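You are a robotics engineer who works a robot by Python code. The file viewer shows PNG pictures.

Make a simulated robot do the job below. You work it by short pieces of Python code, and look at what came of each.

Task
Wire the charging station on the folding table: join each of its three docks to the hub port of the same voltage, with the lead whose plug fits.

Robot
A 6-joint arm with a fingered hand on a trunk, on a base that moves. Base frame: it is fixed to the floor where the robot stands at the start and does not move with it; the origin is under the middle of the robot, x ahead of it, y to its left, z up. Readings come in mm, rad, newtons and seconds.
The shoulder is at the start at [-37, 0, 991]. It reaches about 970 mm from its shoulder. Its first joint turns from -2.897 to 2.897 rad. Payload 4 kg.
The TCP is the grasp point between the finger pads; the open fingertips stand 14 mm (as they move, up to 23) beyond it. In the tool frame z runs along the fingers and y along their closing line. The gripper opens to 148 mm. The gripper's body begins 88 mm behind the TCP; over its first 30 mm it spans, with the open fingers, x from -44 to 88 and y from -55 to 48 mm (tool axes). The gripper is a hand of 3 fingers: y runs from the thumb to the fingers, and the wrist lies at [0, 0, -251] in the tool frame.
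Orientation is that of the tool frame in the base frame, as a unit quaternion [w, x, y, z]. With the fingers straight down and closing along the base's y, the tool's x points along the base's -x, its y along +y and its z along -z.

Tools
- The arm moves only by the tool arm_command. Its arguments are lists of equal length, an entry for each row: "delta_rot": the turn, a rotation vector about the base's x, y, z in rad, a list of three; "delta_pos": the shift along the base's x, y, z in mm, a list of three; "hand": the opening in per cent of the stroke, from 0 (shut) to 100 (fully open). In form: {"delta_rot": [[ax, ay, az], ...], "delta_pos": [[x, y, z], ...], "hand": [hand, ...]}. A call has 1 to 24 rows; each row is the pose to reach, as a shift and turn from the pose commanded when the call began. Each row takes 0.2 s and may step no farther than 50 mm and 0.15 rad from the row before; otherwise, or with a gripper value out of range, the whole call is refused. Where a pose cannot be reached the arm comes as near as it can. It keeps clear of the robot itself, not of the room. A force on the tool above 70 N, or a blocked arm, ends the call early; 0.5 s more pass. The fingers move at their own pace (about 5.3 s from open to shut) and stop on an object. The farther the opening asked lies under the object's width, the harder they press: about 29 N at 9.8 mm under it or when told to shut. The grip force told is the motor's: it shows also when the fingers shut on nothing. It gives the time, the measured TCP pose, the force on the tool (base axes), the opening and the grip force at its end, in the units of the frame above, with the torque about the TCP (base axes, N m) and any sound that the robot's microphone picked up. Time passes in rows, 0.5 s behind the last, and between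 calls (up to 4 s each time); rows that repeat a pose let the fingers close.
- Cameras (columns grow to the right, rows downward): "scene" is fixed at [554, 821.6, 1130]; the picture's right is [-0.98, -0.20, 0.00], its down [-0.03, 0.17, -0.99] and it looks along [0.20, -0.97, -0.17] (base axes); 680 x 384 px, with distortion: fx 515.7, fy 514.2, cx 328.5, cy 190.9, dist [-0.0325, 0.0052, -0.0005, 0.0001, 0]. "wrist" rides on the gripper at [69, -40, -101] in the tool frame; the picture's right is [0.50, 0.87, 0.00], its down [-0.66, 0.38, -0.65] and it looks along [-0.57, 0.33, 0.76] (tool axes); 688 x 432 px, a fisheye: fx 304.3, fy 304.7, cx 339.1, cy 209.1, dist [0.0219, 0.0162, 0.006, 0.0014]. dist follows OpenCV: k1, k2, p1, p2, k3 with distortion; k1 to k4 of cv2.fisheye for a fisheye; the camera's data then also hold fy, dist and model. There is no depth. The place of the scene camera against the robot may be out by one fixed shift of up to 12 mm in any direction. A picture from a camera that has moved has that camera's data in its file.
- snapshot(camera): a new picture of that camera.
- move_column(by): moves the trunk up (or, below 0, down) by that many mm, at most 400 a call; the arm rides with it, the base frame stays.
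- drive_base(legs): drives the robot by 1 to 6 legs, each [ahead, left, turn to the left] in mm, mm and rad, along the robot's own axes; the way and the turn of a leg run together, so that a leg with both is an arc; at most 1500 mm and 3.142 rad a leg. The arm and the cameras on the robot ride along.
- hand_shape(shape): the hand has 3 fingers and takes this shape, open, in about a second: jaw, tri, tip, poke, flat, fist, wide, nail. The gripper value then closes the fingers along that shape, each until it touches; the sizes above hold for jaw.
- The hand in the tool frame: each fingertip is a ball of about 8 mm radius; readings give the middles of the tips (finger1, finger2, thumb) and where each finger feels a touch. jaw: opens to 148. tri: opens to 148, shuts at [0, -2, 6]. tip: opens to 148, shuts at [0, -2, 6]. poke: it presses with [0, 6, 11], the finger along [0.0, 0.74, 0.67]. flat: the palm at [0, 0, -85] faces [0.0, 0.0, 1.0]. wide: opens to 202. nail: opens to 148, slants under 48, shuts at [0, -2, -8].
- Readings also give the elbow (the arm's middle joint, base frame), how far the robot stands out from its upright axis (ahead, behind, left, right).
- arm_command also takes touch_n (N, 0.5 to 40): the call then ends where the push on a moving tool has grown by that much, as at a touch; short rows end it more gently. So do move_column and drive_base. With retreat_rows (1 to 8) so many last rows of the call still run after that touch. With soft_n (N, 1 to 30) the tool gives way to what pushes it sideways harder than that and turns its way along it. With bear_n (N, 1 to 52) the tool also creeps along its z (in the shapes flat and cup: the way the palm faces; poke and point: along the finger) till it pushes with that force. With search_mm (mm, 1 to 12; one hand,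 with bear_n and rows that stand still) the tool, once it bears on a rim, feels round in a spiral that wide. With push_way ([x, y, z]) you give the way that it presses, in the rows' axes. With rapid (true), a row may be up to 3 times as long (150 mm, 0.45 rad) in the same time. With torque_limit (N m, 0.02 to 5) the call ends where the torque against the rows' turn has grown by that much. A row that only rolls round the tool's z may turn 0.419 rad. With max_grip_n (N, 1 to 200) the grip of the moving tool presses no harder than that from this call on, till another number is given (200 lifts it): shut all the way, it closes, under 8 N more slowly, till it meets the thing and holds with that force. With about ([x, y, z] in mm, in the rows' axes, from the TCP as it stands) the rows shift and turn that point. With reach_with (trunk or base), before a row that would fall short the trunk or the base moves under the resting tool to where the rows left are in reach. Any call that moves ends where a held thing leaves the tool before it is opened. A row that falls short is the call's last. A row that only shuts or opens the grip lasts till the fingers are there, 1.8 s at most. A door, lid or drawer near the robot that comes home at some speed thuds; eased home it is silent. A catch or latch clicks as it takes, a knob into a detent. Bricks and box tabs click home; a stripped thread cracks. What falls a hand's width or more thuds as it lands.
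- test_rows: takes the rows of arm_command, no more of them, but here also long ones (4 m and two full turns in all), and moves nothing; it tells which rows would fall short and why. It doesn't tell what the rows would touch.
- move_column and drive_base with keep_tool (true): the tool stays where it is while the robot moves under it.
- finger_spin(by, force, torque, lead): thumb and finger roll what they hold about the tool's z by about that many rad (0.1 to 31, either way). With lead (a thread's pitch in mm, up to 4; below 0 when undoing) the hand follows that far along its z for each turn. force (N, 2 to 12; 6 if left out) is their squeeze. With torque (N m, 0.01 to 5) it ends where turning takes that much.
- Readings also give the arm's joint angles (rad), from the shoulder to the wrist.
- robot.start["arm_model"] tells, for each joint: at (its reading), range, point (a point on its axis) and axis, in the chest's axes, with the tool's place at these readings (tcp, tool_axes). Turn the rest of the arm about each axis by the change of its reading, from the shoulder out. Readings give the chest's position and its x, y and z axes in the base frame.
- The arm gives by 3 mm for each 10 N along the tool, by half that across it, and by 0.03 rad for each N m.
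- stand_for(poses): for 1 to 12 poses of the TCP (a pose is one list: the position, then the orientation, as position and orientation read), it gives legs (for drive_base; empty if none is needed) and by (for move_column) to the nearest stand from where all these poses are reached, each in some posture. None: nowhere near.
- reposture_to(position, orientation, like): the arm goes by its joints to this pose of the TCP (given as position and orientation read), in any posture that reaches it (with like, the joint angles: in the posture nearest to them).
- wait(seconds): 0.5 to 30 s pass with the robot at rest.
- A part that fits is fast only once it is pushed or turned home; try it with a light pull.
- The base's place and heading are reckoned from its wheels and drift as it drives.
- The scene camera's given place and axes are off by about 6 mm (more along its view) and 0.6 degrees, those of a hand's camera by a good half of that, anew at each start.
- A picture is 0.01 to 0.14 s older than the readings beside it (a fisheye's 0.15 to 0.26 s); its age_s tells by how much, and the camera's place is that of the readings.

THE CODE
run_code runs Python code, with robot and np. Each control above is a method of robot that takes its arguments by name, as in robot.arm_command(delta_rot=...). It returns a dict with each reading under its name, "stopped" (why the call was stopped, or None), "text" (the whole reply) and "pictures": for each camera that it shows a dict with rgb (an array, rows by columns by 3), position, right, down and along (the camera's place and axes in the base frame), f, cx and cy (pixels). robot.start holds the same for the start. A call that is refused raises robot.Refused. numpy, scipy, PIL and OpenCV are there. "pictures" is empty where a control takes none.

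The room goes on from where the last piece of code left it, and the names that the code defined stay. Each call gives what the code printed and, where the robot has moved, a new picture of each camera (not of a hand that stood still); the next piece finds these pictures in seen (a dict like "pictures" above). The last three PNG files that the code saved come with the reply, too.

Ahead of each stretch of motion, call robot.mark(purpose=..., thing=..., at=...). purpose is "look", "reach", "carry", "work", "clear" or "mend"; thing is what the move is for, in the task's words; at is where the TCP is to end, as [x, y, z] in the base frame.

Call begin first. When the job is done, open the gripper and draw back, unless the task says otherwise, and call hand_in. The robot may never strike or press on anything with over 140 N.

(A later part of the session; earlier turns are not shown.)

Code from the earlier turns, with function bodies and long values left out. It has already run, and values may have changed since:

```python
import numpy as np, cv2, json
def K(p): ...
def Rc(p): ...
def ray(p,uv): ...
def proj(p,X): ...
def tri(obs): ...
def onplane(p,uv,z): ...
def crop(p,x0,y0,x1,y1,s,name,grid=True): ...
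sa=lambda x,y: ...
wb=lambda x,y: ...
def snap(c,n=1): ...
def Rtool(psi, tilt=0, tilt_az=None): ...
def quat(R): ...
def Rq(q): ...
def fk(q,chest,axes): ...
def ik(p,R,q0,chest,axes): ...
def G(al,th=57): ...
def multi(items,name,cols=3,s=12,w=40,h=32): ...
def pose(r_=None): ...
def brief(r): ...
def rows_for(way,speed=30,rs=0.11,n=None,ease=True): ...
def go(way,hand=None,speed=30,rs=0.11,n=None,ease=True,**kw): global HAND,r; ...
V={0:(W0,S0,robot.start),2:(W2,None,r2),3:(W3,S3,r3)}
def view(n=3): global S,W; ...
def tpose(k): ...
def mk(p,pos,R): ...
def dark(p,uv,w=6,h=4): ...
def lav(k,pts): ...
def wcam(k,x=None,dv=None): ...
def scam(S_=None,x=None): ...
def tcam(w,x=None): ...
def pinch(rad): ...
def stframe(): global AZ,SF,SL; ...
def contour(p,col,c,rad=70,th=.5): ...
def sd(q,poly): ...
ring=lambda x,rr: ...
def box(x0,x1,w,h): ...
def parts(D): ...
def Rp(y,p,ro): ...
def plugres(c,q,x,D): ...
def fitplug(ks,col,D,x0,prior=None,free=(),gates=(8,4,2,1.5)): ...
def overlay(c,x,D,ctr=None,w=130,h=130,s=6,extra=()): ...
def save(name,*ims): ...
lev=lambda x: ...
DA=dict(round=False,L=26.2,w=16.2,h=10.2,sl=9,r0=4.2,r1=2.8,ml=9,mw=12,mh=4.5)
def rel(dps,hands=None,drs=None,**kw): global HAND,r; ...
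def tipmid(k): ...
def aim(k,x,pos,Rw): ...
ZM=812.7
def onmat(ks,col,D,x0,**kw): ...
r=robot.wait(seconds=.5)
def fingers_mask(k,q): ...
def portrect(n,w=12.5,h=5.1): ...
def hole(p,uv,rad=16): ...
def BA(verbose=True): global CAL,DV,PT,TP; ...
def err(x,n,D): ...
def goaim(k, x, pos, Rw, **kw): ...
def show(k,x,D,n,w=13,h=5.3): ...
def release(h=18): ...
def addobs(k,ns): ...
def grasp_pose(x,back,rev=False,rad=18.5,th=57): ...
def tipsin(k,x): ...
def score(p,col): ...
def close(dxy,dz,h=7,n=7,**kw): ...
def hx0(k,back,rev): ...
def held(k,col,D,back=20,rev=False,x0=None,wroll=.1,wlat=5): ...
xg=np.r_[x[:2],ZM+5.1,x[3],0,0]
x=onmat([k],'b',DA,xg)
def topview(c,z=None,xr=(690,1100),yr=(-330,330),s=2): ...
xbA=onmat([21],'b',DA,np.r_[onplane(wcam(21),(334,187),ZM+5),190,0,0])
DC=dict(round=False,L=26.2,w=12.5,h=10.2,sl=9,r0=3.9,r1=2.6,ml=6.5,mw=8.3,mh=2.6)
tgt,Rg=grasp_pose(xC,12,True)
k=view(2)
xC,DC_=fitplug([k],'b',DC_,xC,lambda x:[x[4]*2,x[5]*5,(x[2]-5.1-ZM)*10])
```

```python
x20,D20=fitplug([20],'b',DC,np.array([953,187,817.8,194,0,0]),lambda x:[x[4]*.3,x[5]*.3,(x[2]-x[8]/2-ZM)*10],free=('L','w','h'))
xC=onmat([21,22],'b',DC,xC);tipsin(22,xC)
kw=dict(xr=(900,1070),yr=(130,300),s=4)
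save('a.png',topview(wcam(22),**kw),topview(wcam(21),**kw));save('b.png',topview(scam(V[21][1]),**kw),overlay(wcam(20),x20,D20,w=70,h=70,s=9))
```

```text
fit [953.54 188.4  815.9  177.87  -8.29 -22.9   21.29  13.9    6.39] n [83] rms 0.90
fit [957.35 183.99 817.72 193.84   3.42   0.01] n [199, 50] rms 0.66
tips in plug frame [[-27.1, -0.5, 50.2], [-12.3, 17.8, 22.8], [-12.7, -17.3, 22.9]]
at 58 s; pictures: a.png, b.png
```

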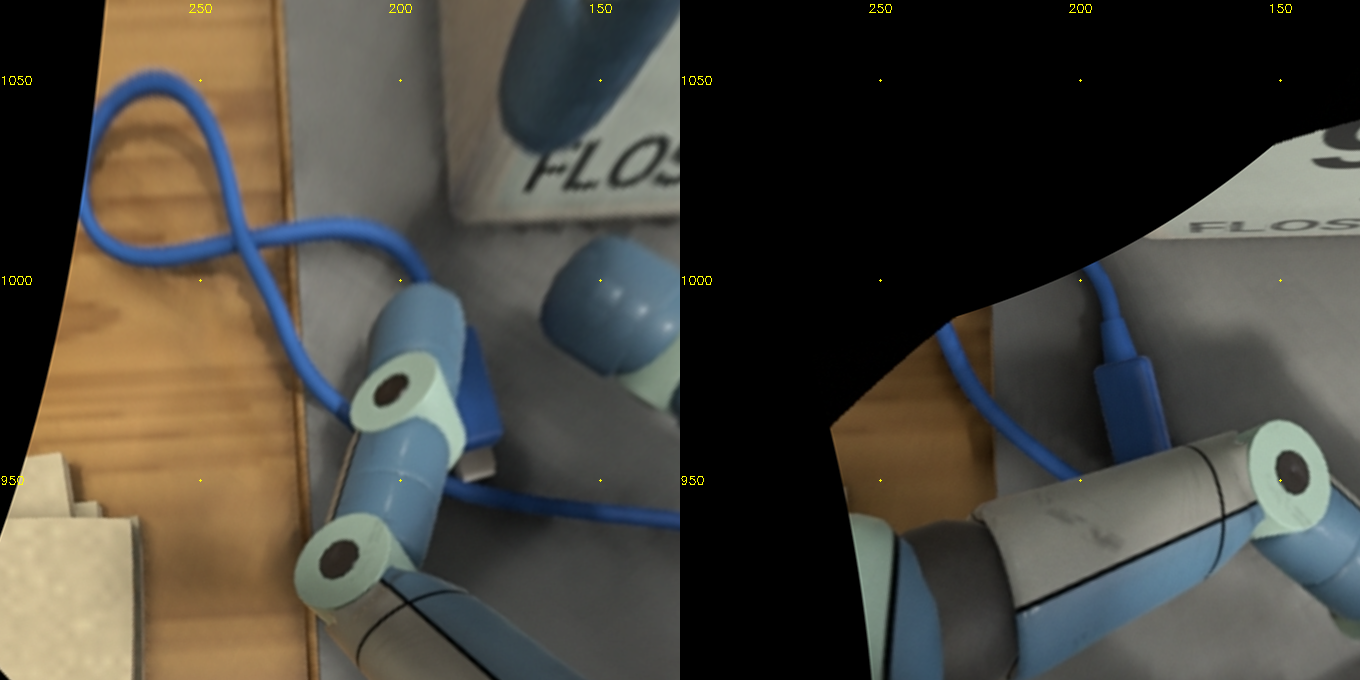

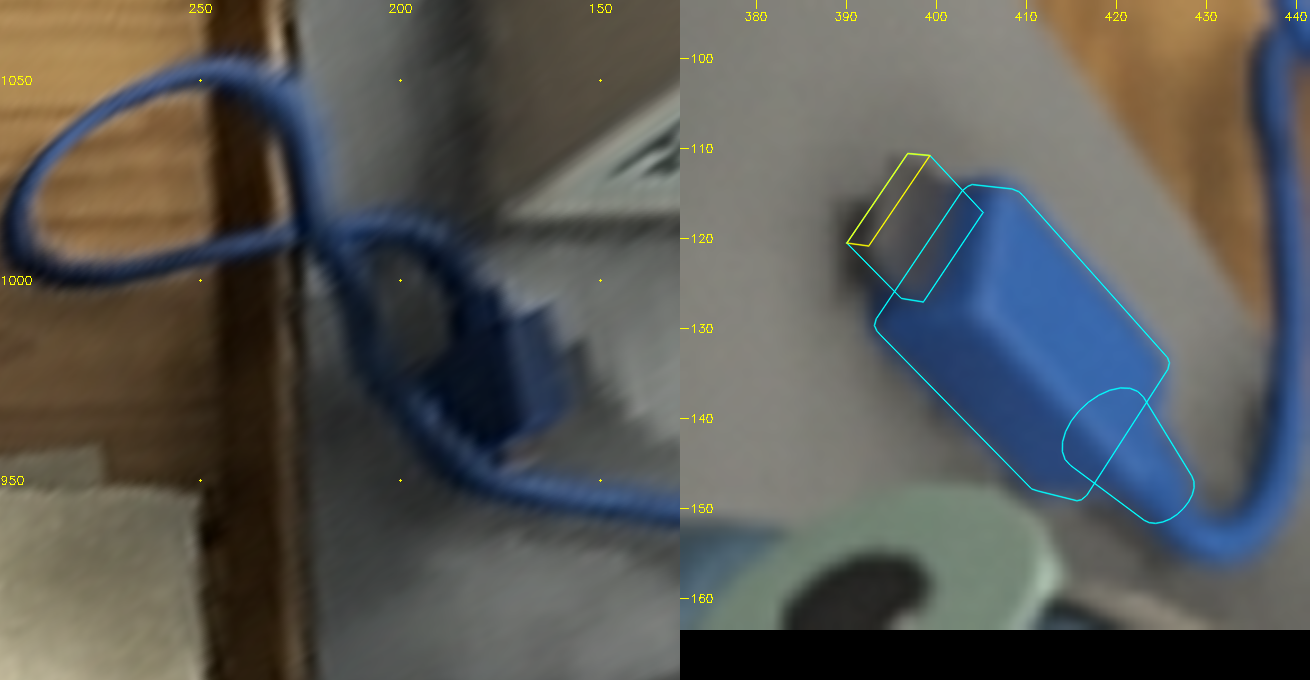

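```python
addobs(22,['d9'])
tgt,Rg=grasp_pose(xC,15,True);tgt[2]=833.5
go([(tgt,Rg)],speed=7)
close([0,0],829.8-r['position'][2],h=0,n=7,max_grip_n=9)
k=view(1);x=held(k,'b',DC,15,True);save('a.png',overlay(wcam(k),x,DC))
```

```text
22 d9 [-4.06 -1.01]
time: 58.6 | position: [972.2, 187.4, 833.6] | orientation: [0.063, 0.814, 0.328, 0.475] | wrist_force: [-0.3, 0.0, 1.0] | torque: [-0.02, 0.01, 0.01] | grip_width: 23.7 | gripper_force: 0.0 | fingertips: [[18.0, 9.8, 5.2], [-18.1, 9.9, 5.6], [-0.1, -20.3, 6.1]] | joint angles: [-0.304, 0.705, 0.0, 2.121, 0.112, -0.841, 0.977] | joints allow a turn about the tool's z of: [1.92, -3.84]
time: 60.7 | position: [974.2, 187.0, 830.0] | orientation: [0.063, 0.814, 0.328, 0.476] | wrist_force: [1.8, 0.7, 3.5] | mean force: [0.61, 0.74, 2.78] | torque: [0.04, -0.02, 0.0] | grip_width: 8.4 | gripper_force: 9.0 | fingertips: [[2.4, 0.8, 5.0], [-10.7, 8.0, 5.5], [0.2, -12.6, 4.4]] | touch: [[-3.5, -0.5, 7.7], [-7.7, 2.4, 5.2], [-3.1, -8.8, 4.7]] | joint angles: [-0.304, 0.716, 0.0, 2.117, 0.112, -0.852, 0.979] | joints allow a turn about the tool's z of: [1.92, -3.84]
view 23
fit [949.8  191.39 836.25 171.86  27.03  18.04] n [59] rms 0.76
tips in plug frame [[-29.2, -0.1, 7.0], [-33.6, 10.7, -2.4], [-24.6, -10.7, -0.2]]
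hand yaw 194.1
at 61 s; pictures: scene, wrist, a.png
```

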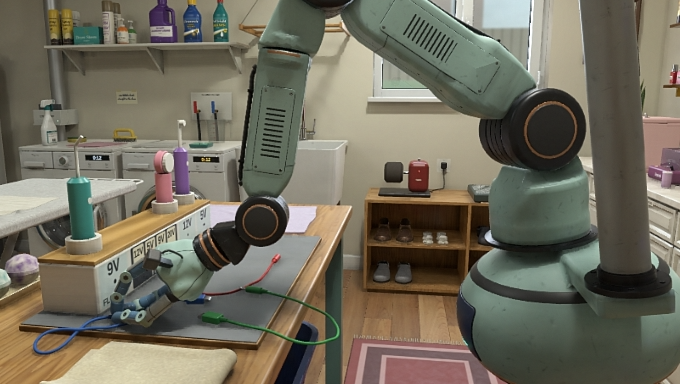

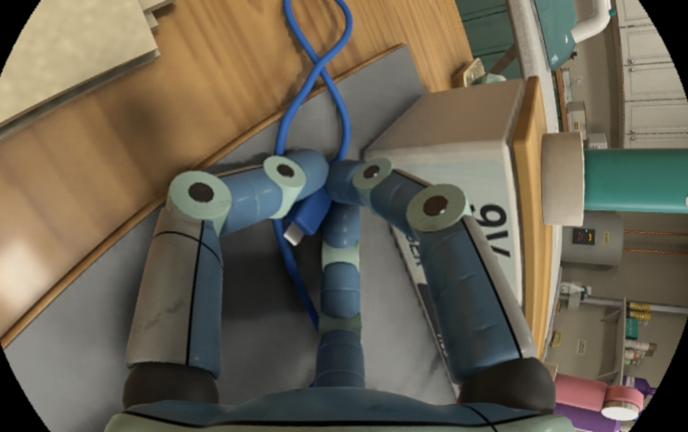

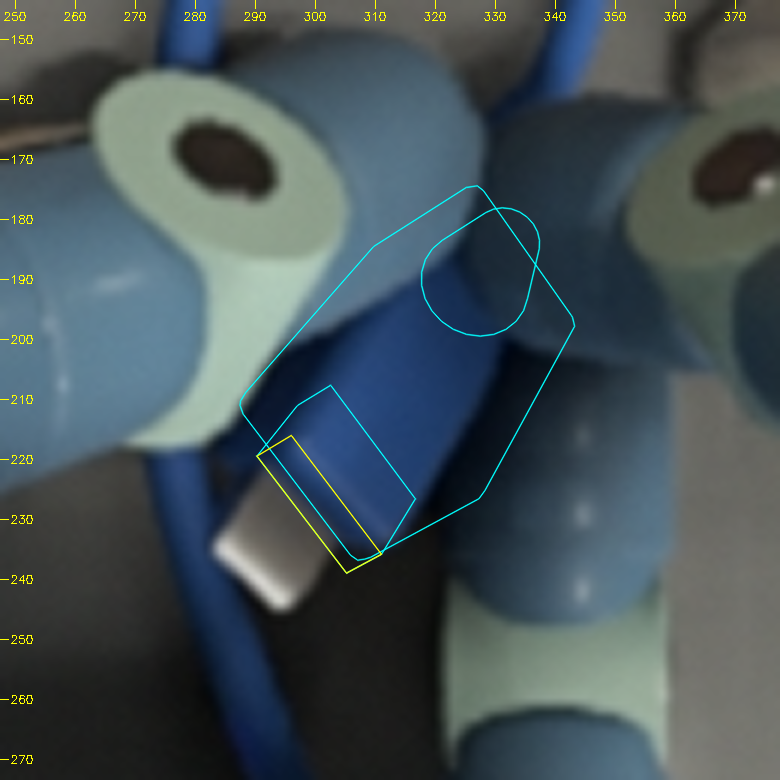

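```python
robot.mark(purpose='carry',thing='blue lead, dock plug: turn it on the free side of the mat',at=[920,-190,831])
go([([972,182,865],G(12)),([968,120,935],G(-10)),([955,0,985],G(-45))],speed=13)
k=view(1);crop(S,20,130,340,360,4,'c.png')
```

```text
time: 65.9 | position: [954.3, 0.6, 985.4] | orientation: [0.291, 0.873, -0.116, 0.375] | wrist_force: [0.2, 0.4, -0.2] | torque: [0.0, 0.01, 0.03] | grip_width: 6.7 | gripper_force: 6.2 | fingertips: [[1.2, 0.1, 3.9], [-10.4, 8.8, 5.7], [0.2, -13.9, 5.7]] | touch: [[-2.4, -2.2, 7.5], [-8.1, 2.6, 5.4], [-2.2, -9.2, 5.8]] | joint angles: [-0.326, 0.375, 0.0, 2.035, 1.548, -0.901, 0.332] | joints allow a turn about the tool's z of: [2.618, -3.316]
view 24
at 66 s; pictures: scene, wrist, c.png
```

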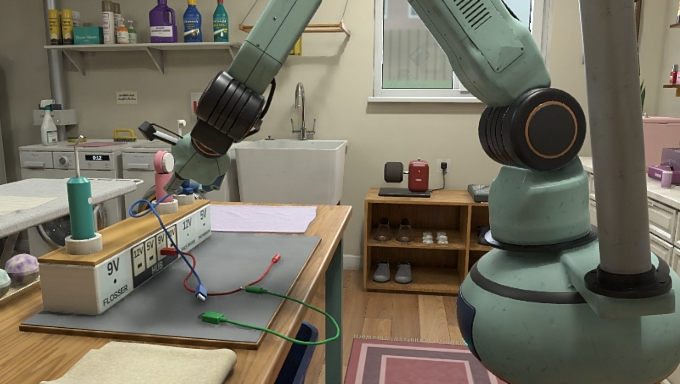

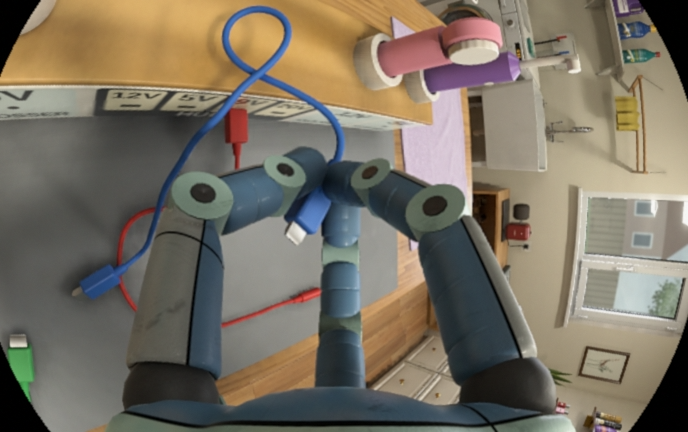

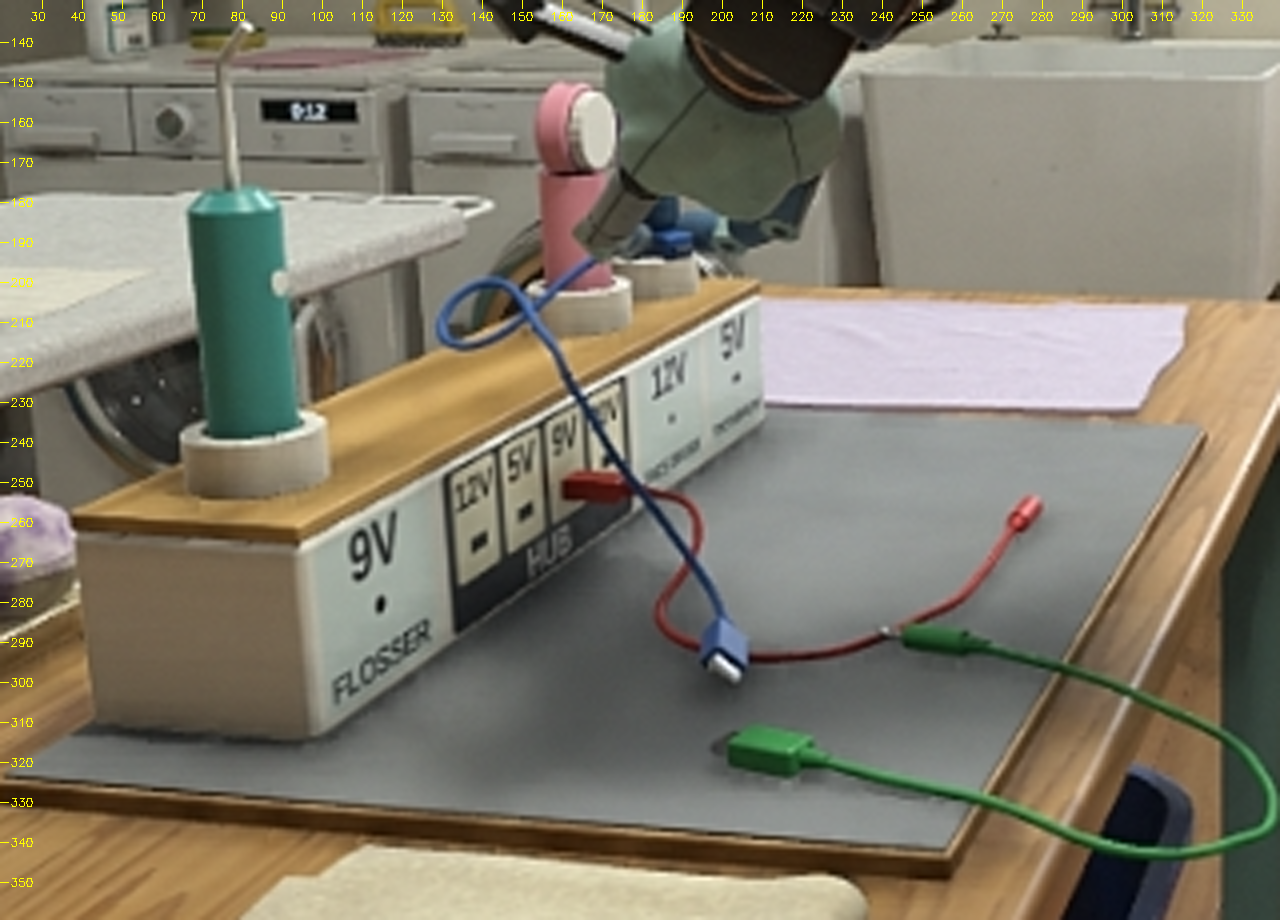

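```python
go([([910,-60,1000],G(-62)),([900,-150,985],G(-80)),([905,-195,880],G(-92))],speed=15)
k=view(1);crop(S,100,150,380,330,5,'c.png')
```

```text
time: 70.8 | position: [903.8, -194.4, 876.3] | orientation: [0.417, 0.755, -0.45, 0.233] | wrist_force: [0.0, -0.2, -0.6] | torque: [-0.03, 0.03, 0.05] | grip_width: 6.7 | gripper_force: 6.6 | fingertips: [[1.2, 0.1, 3.9], [-10.4, 8.8, 5.7], [0.2, -13.9, 5.7]] | touch: [[-2.6, -2.3, 7.2], [-6.8, 3.0, 5.6], [-1.6, -9.3, 5.3]] | joint angles: [-0.005, 0.728, 0.0, 1.728, 1.927, -1.107, 0.454] | joints allow a turn about the tool's z of: [2.443, -3.316]
view 25
at 71 s; pictures: scene, wrist, c.png
```

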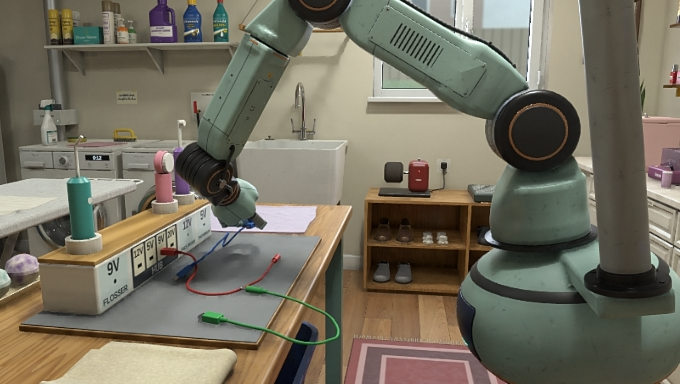

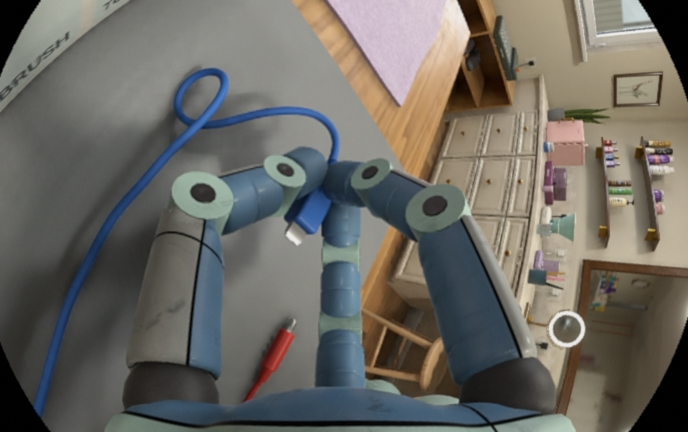

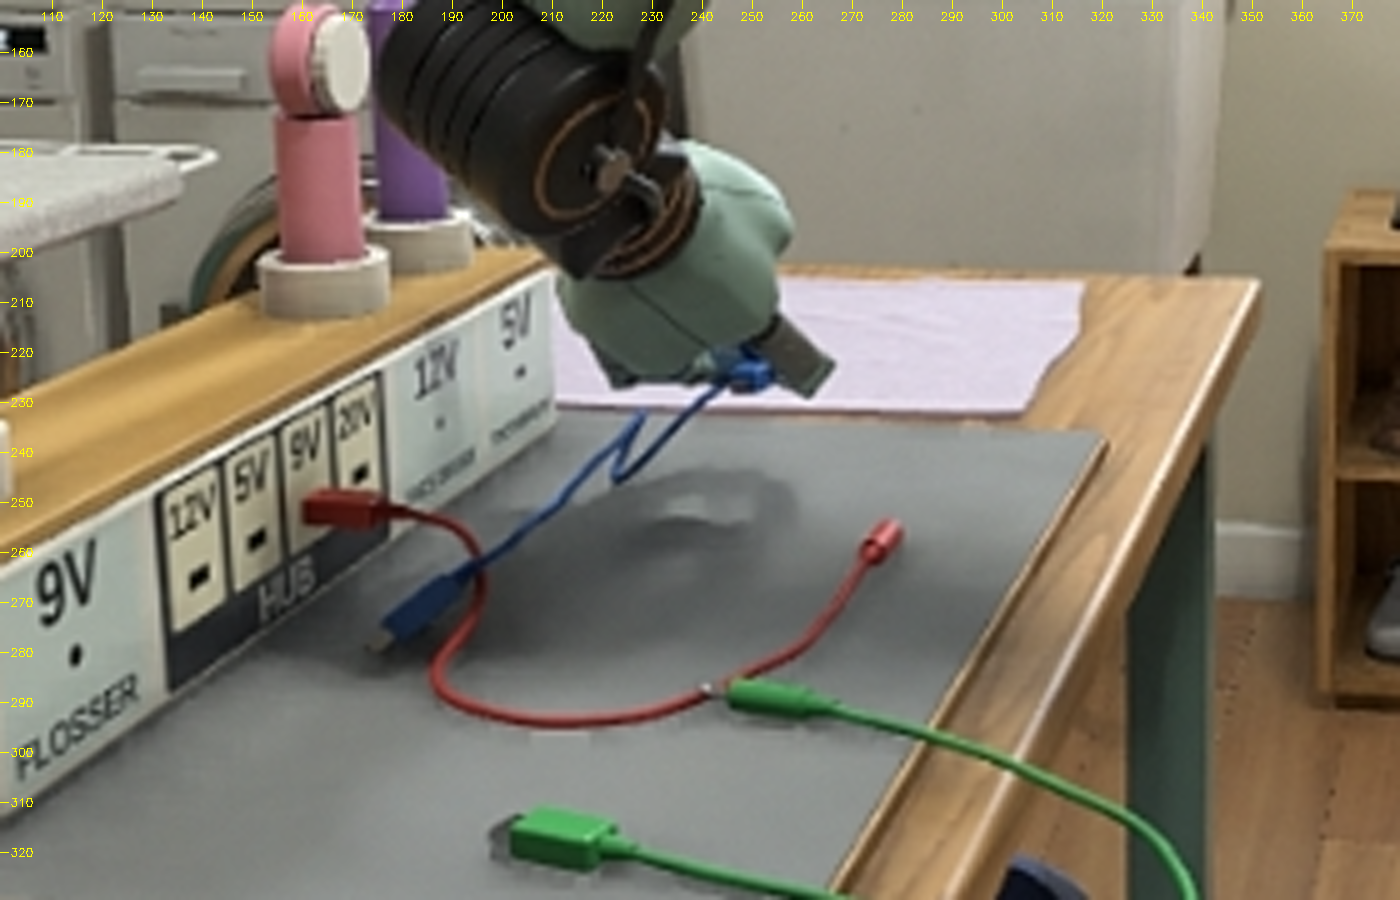

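```python
go([([890,-235,915],G(-95)),([880,-280,900],G(-98))],speed=10)
k=view(1);crop(S,100,150,380,330,5,'c.png')
```

```text
time: 73.9 | position: [880.7, -280.0, 901.8] | orientation: [0.429, 0.727, -0.494, 0.21] | wrist_force: [0.0, -0.1, 0.4] | torque: [0.01, 0.0, -0.03] | grip_width: 8.3 | gripper_force: 6.1 | fingertips: [[1.2, 0.1, 3.9], [-10.4, 8.8, 5.7], [0.3, -13.6, 5.7]] | touch: [[-3.1, -3.3, 5.9], [-8.0, 2.1, 6.1], [-1.8, -8.5, 5.2]] | joint angles: [0.164, 0.688, 0.0, 1.719, 1.927, -1.073, 0.384] | joints allow a turn about the tool's z of: [2.618, -3.316]
view 26
at 74 s; pictures: scene, wrist, c.png
```

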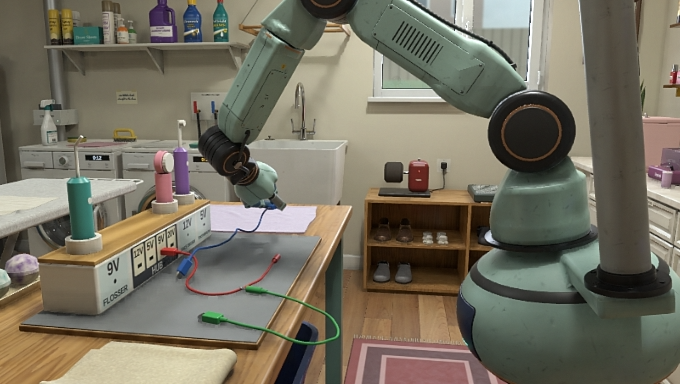

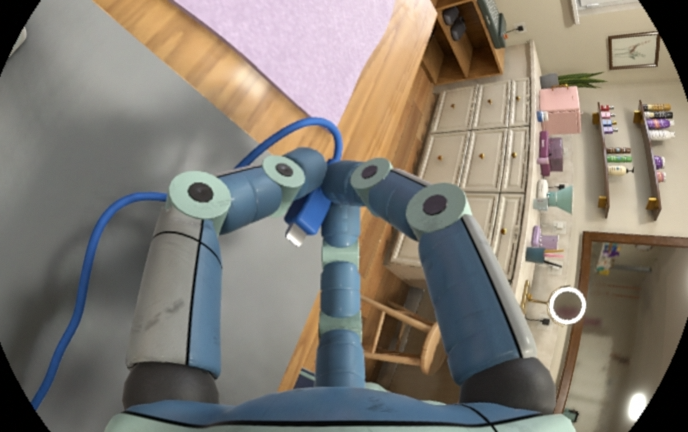

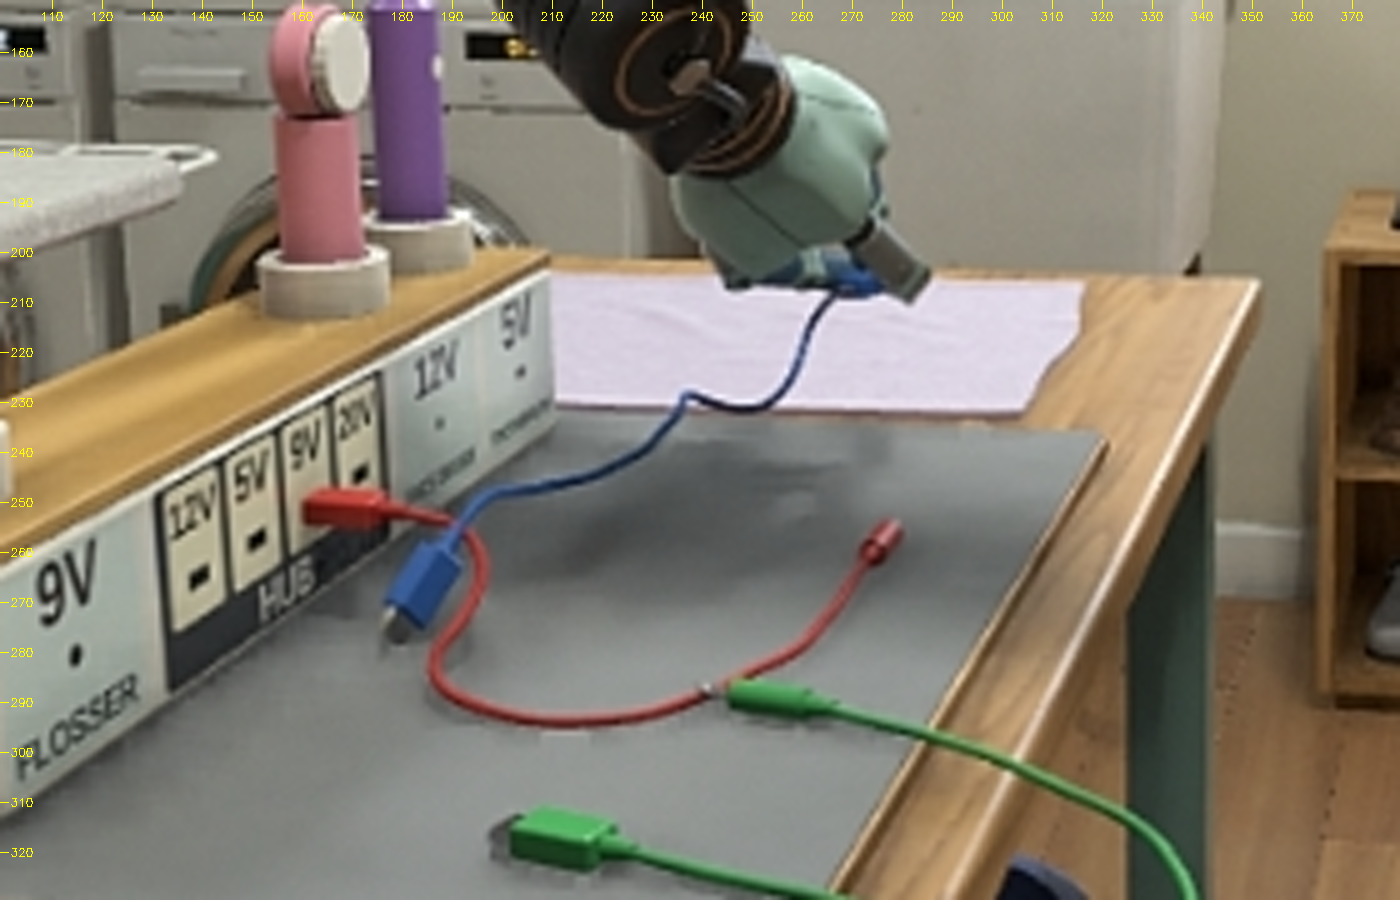

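```python
go([([865,-275,985],G(-98)),([850,-275,1040],G(-98))],speed=9,touch_n=3)
k=view(1);crop(S,100,130,380,330,5,'c.png')
```

```text
time: 79.7 | position: [851.2, -276.3, 1034.6] | orientation: [0.43, 0.729, -0.491, 0.207] | wrist_force: [-0.3, 0.6, -0.3] | torque: [0.0, -0.02, 0.0] | grip_width: 0.7 | gripper_force: 0.1 | fingertips: [[1.3, 1.9, 6.1], [-10.3, 7.0, 6.2], [0.3, -10.6, 5.8]] | joint angles: [0.169, 0.384, 0.0, 1.813, 2.019, -1.155, 0.161] | joints allow a turn about the tool's z of: [2.793, -3.142] | stopped in row 18: the held thing left the tool; the commanded pose is now the measured one
view 27
at 80 s; pictures: scene, wrist, c.png
```

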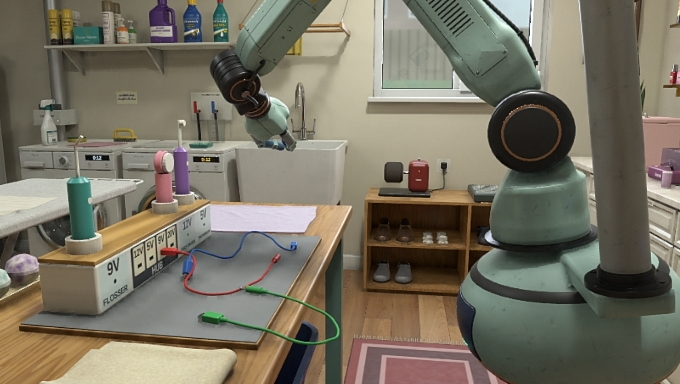

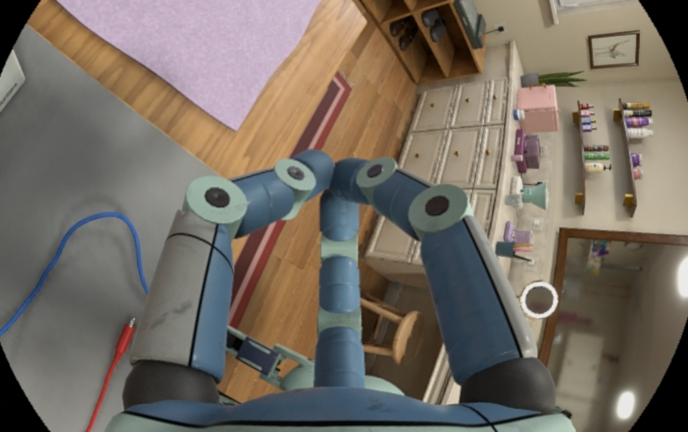

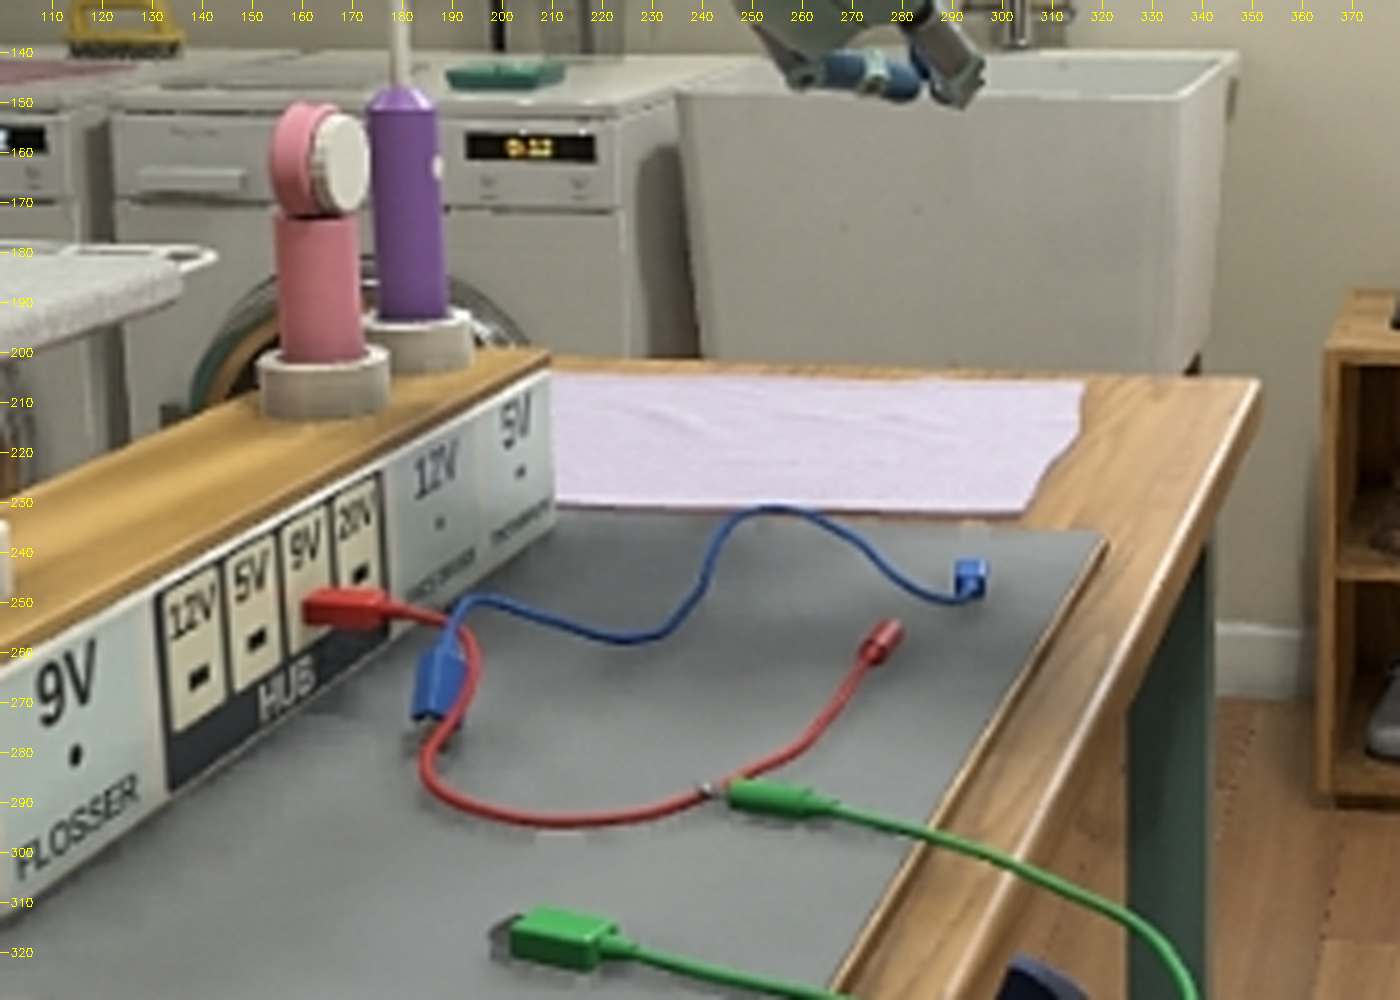

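```python
c0=onplane(scam(S),(293.5,245),ZM+6);print(c0)
robot.mark(purpose='mend',thing='blue lead, dock plug',at=[c0[0],c0[1]+8,830])
go([([c0[0]+8,c0[1]+25,885],G(-88))],hand=16,speed=22)
k=view(2);crop(W,0,0,688,432,2,'c.png')
```

```text
[ 817.35 -214.78  818.7 ]
time: 82.6 | position: [825.5, -187.9, 883.8] | orientation: [0.41, 0.768, -0.427, 0.245] | wrist_force: [0.4, -0.6, -0.3] | torque: [-0.02, 0.03, 0.0] | grip_width: 25.2 | gripper_force: 0.1 | fingertips: [[16.9, 10.9, 4.8], [-17.1, 9.2, 6.6], [0.2, -20.1, 5.8]] | joint angles: [-0.023, 0.59, 0.0, 2.066, 1.784, -1.035, 0.665] | joints allow a turn about the tool's z of: [2.269, -3.665]
view 28
at 83 s; pictures: scene, wrist, c.png
```

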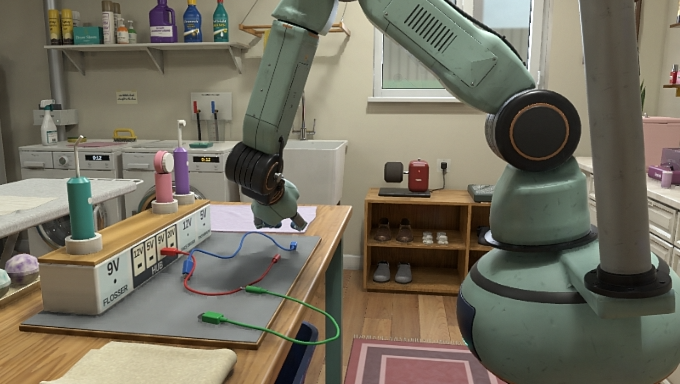

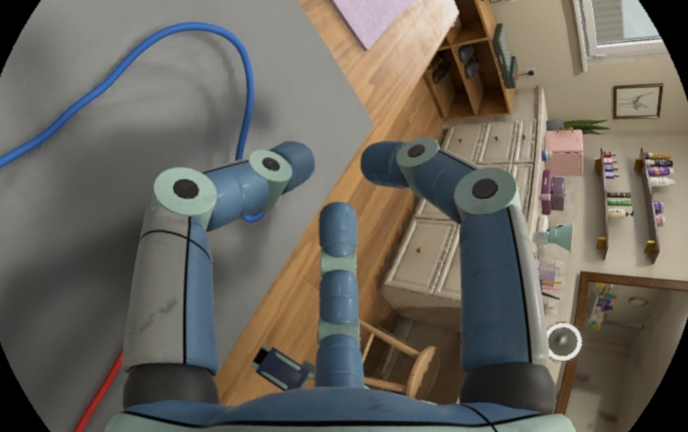

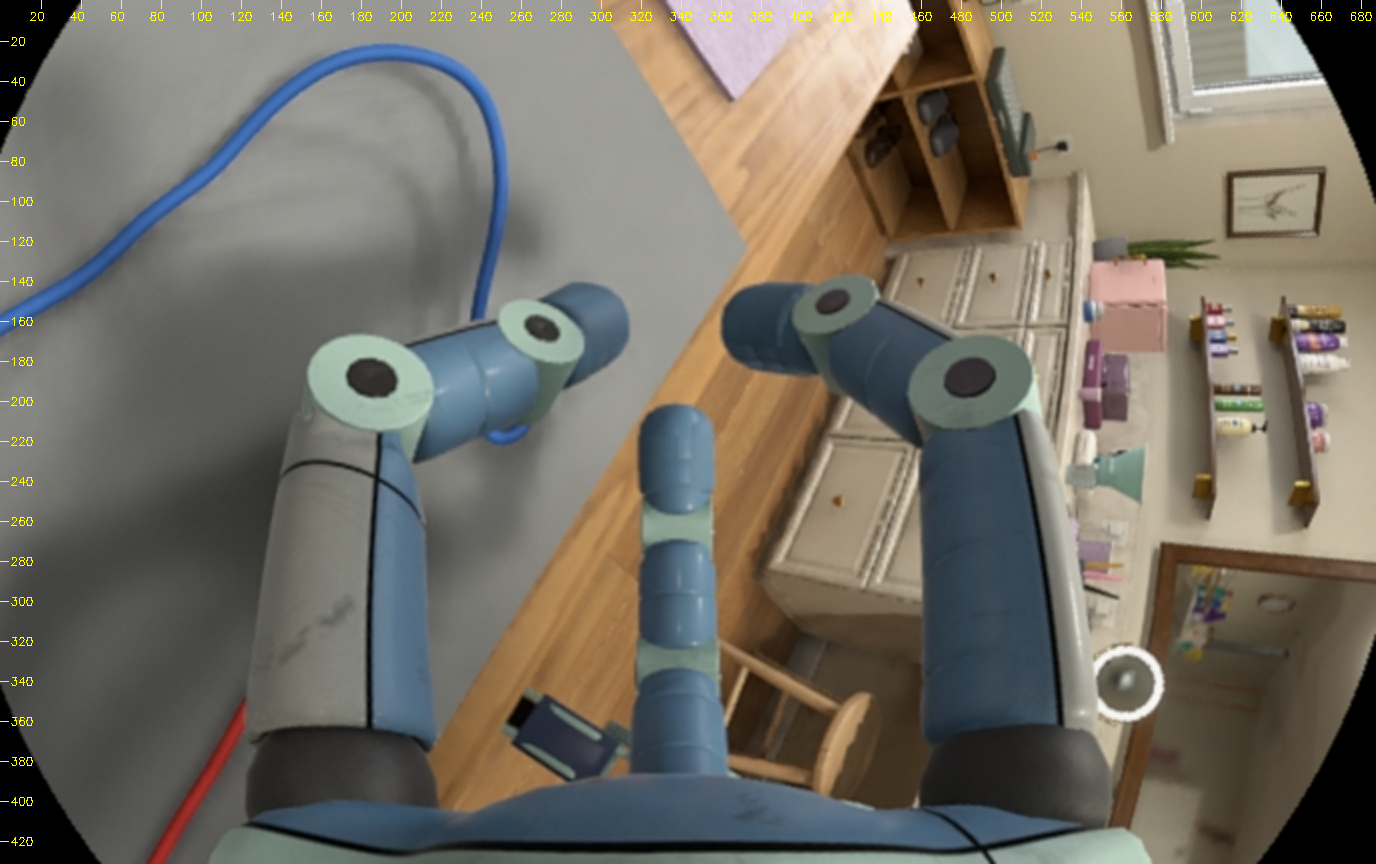

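```python
go([([819,-203,850],G(-77))],speed=12)
k=view(2);crop(W,200,100,420,280,5,'c.png');crop(S,150,220,320,290,8,'b.png')
xC=onmat([k],'b',DC,[820,-227,817.8,-77,0,0]);save('a.png',overlay(wcam(k),xC,DC));tipsin(k,xC)
```

```text
time: 83.8 | position: [818.7, -204.1, 849.9] | orientation: [0.382, 0.806, -0.351, 0.285] | wrist_force: [0.0, 0.0, -0.5] | torque: [-0.01, 0.03, 0.04] | grip_width: 25.3 | gripper_force: 0.2 | fingertips: [[16.9, 10.9, 4.8], [-17.1, 9.2, 6.6], [0.2, -20.1, 5.8]] | joint angles: [0.026, 0.634, 0.0, 2.201, 1.428, -0.963, 0.881] | joints allow a turn about the tool's z of: [2.094, -3.84]
view 29
fit [ 819.96 -228.37  817.79  -79.63   -0.05   -0.01] n [60] rms 0.41
tips in plug frame [[-9.3, 3.1, 46.7], [-23.5, -13.0, 20.3], [-25.6, 20.9, 21.1]]
at 84 s; pictures: scene, wrist, c.png, b.png, a.png
```

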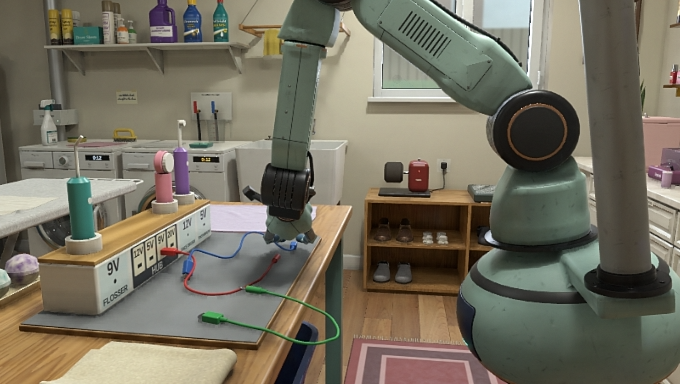

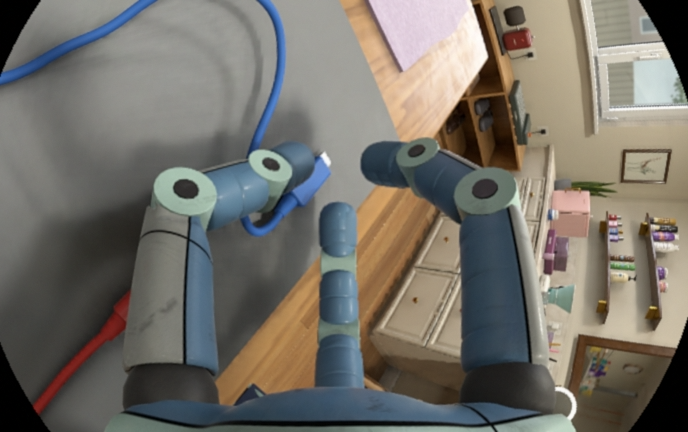

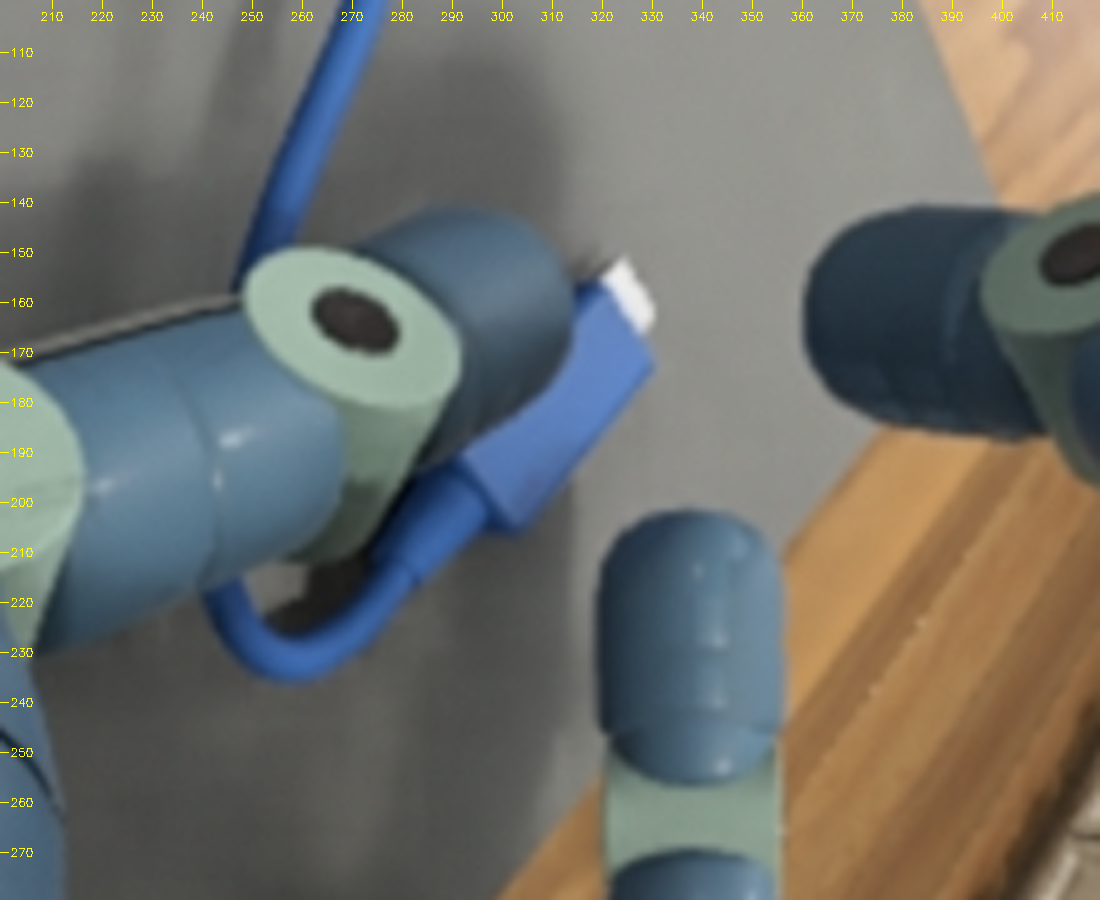

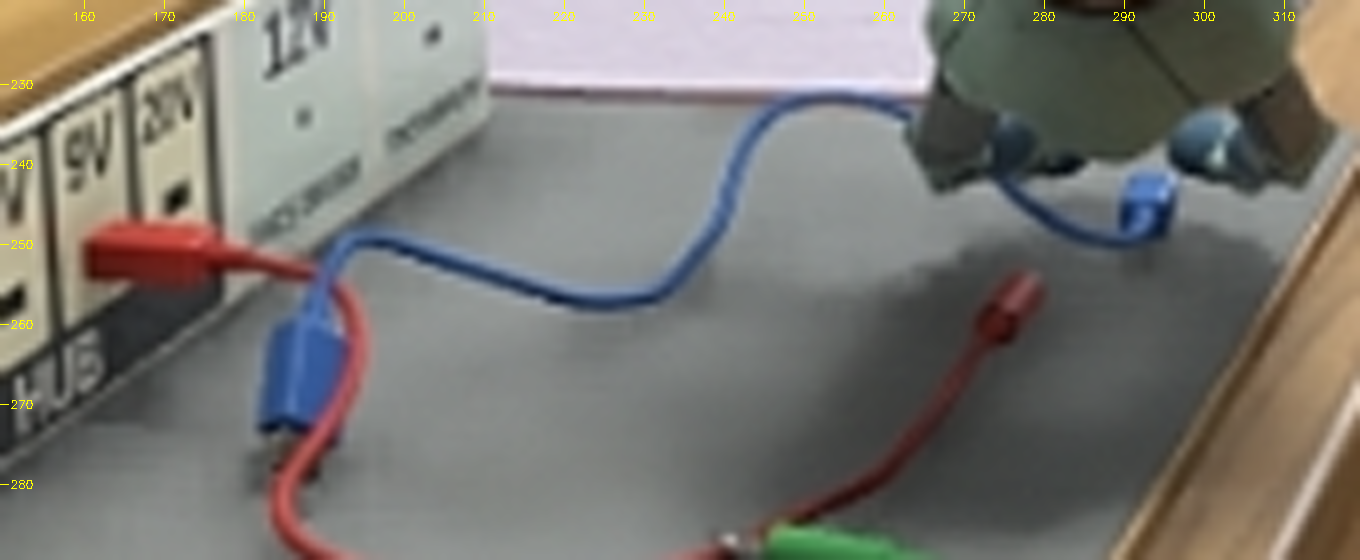

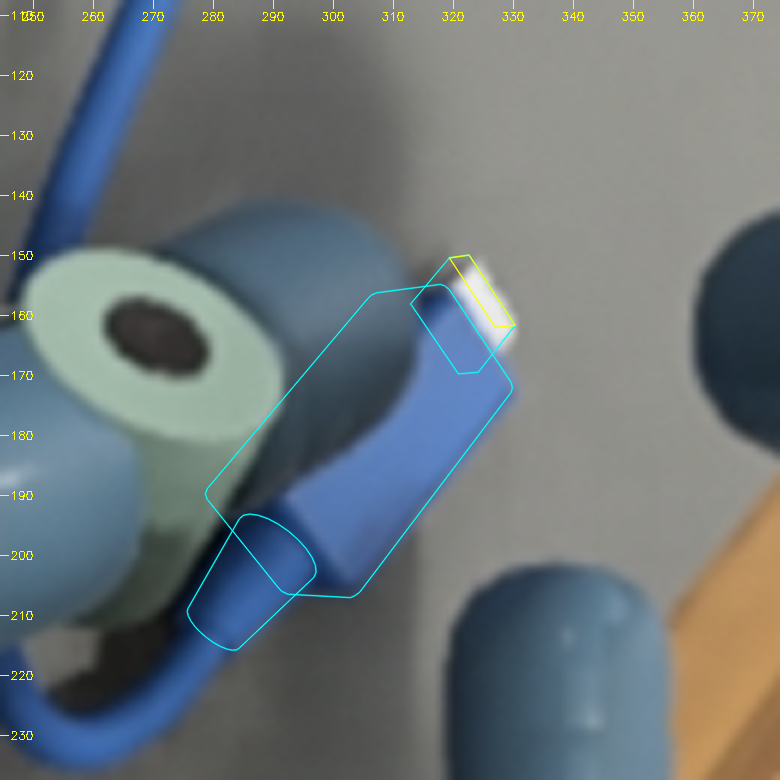

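```python
tgt,Rg=grasp_pose(xC,20);tgt[2]=833.3
robot.mark(purpose='reach',thing='blue lead, dock plug',at=[tgt[0],tgt[1],830])
go([(tgt+[0,0,9],Rg),(tgt,Rg)],speed=6)
k=view(2)
xC,D_=fitplug([k],'b',DC,xC,lambda x:[x[4]*2,x[5]*5,(x[2]-x[8]/2-ZM)*10,(x[8]-10)*1],free=('L','w','h'));save('a.png',overlay(wcam(k),xC,D_,w=110,h=110,s=9));tipsin(k,xC)
```

```text
time: 85.1 | position: [815.5, -209.6, 833.3] | orientation: [0.391, 0.799, -0.367, 0.273] | wrist_force: [-0.8, -0.1, 0.1] | torque: [0.01, -0.03, -0.01] | grip_width: 25.3 | gripper_force: 0.0 | fingertips: [[16.9, 10.9, 4.8], [-17.1, 9.2, 6.6], [0.2, -20.1, 5.8]] | joint angles: [0.031, 0.686, 0.0, 2.161, 1.466, -0.97, 0.885] | joints allow a turn about the tool's z of: [2.094, -3.84]
view 30
fit [ 818.9  -227.66  817.89  -80.71   -0.09   -0.01   24.94   13.16   10.37] n [78] rms 0.54
tips in plug frame [[-4.2, -0.4, 29.9], [-18.8, -16.4, 3.6], [-20.0, 17.6, 4.1]]
at 85 s; pictures: scene, wrist, a.png
```

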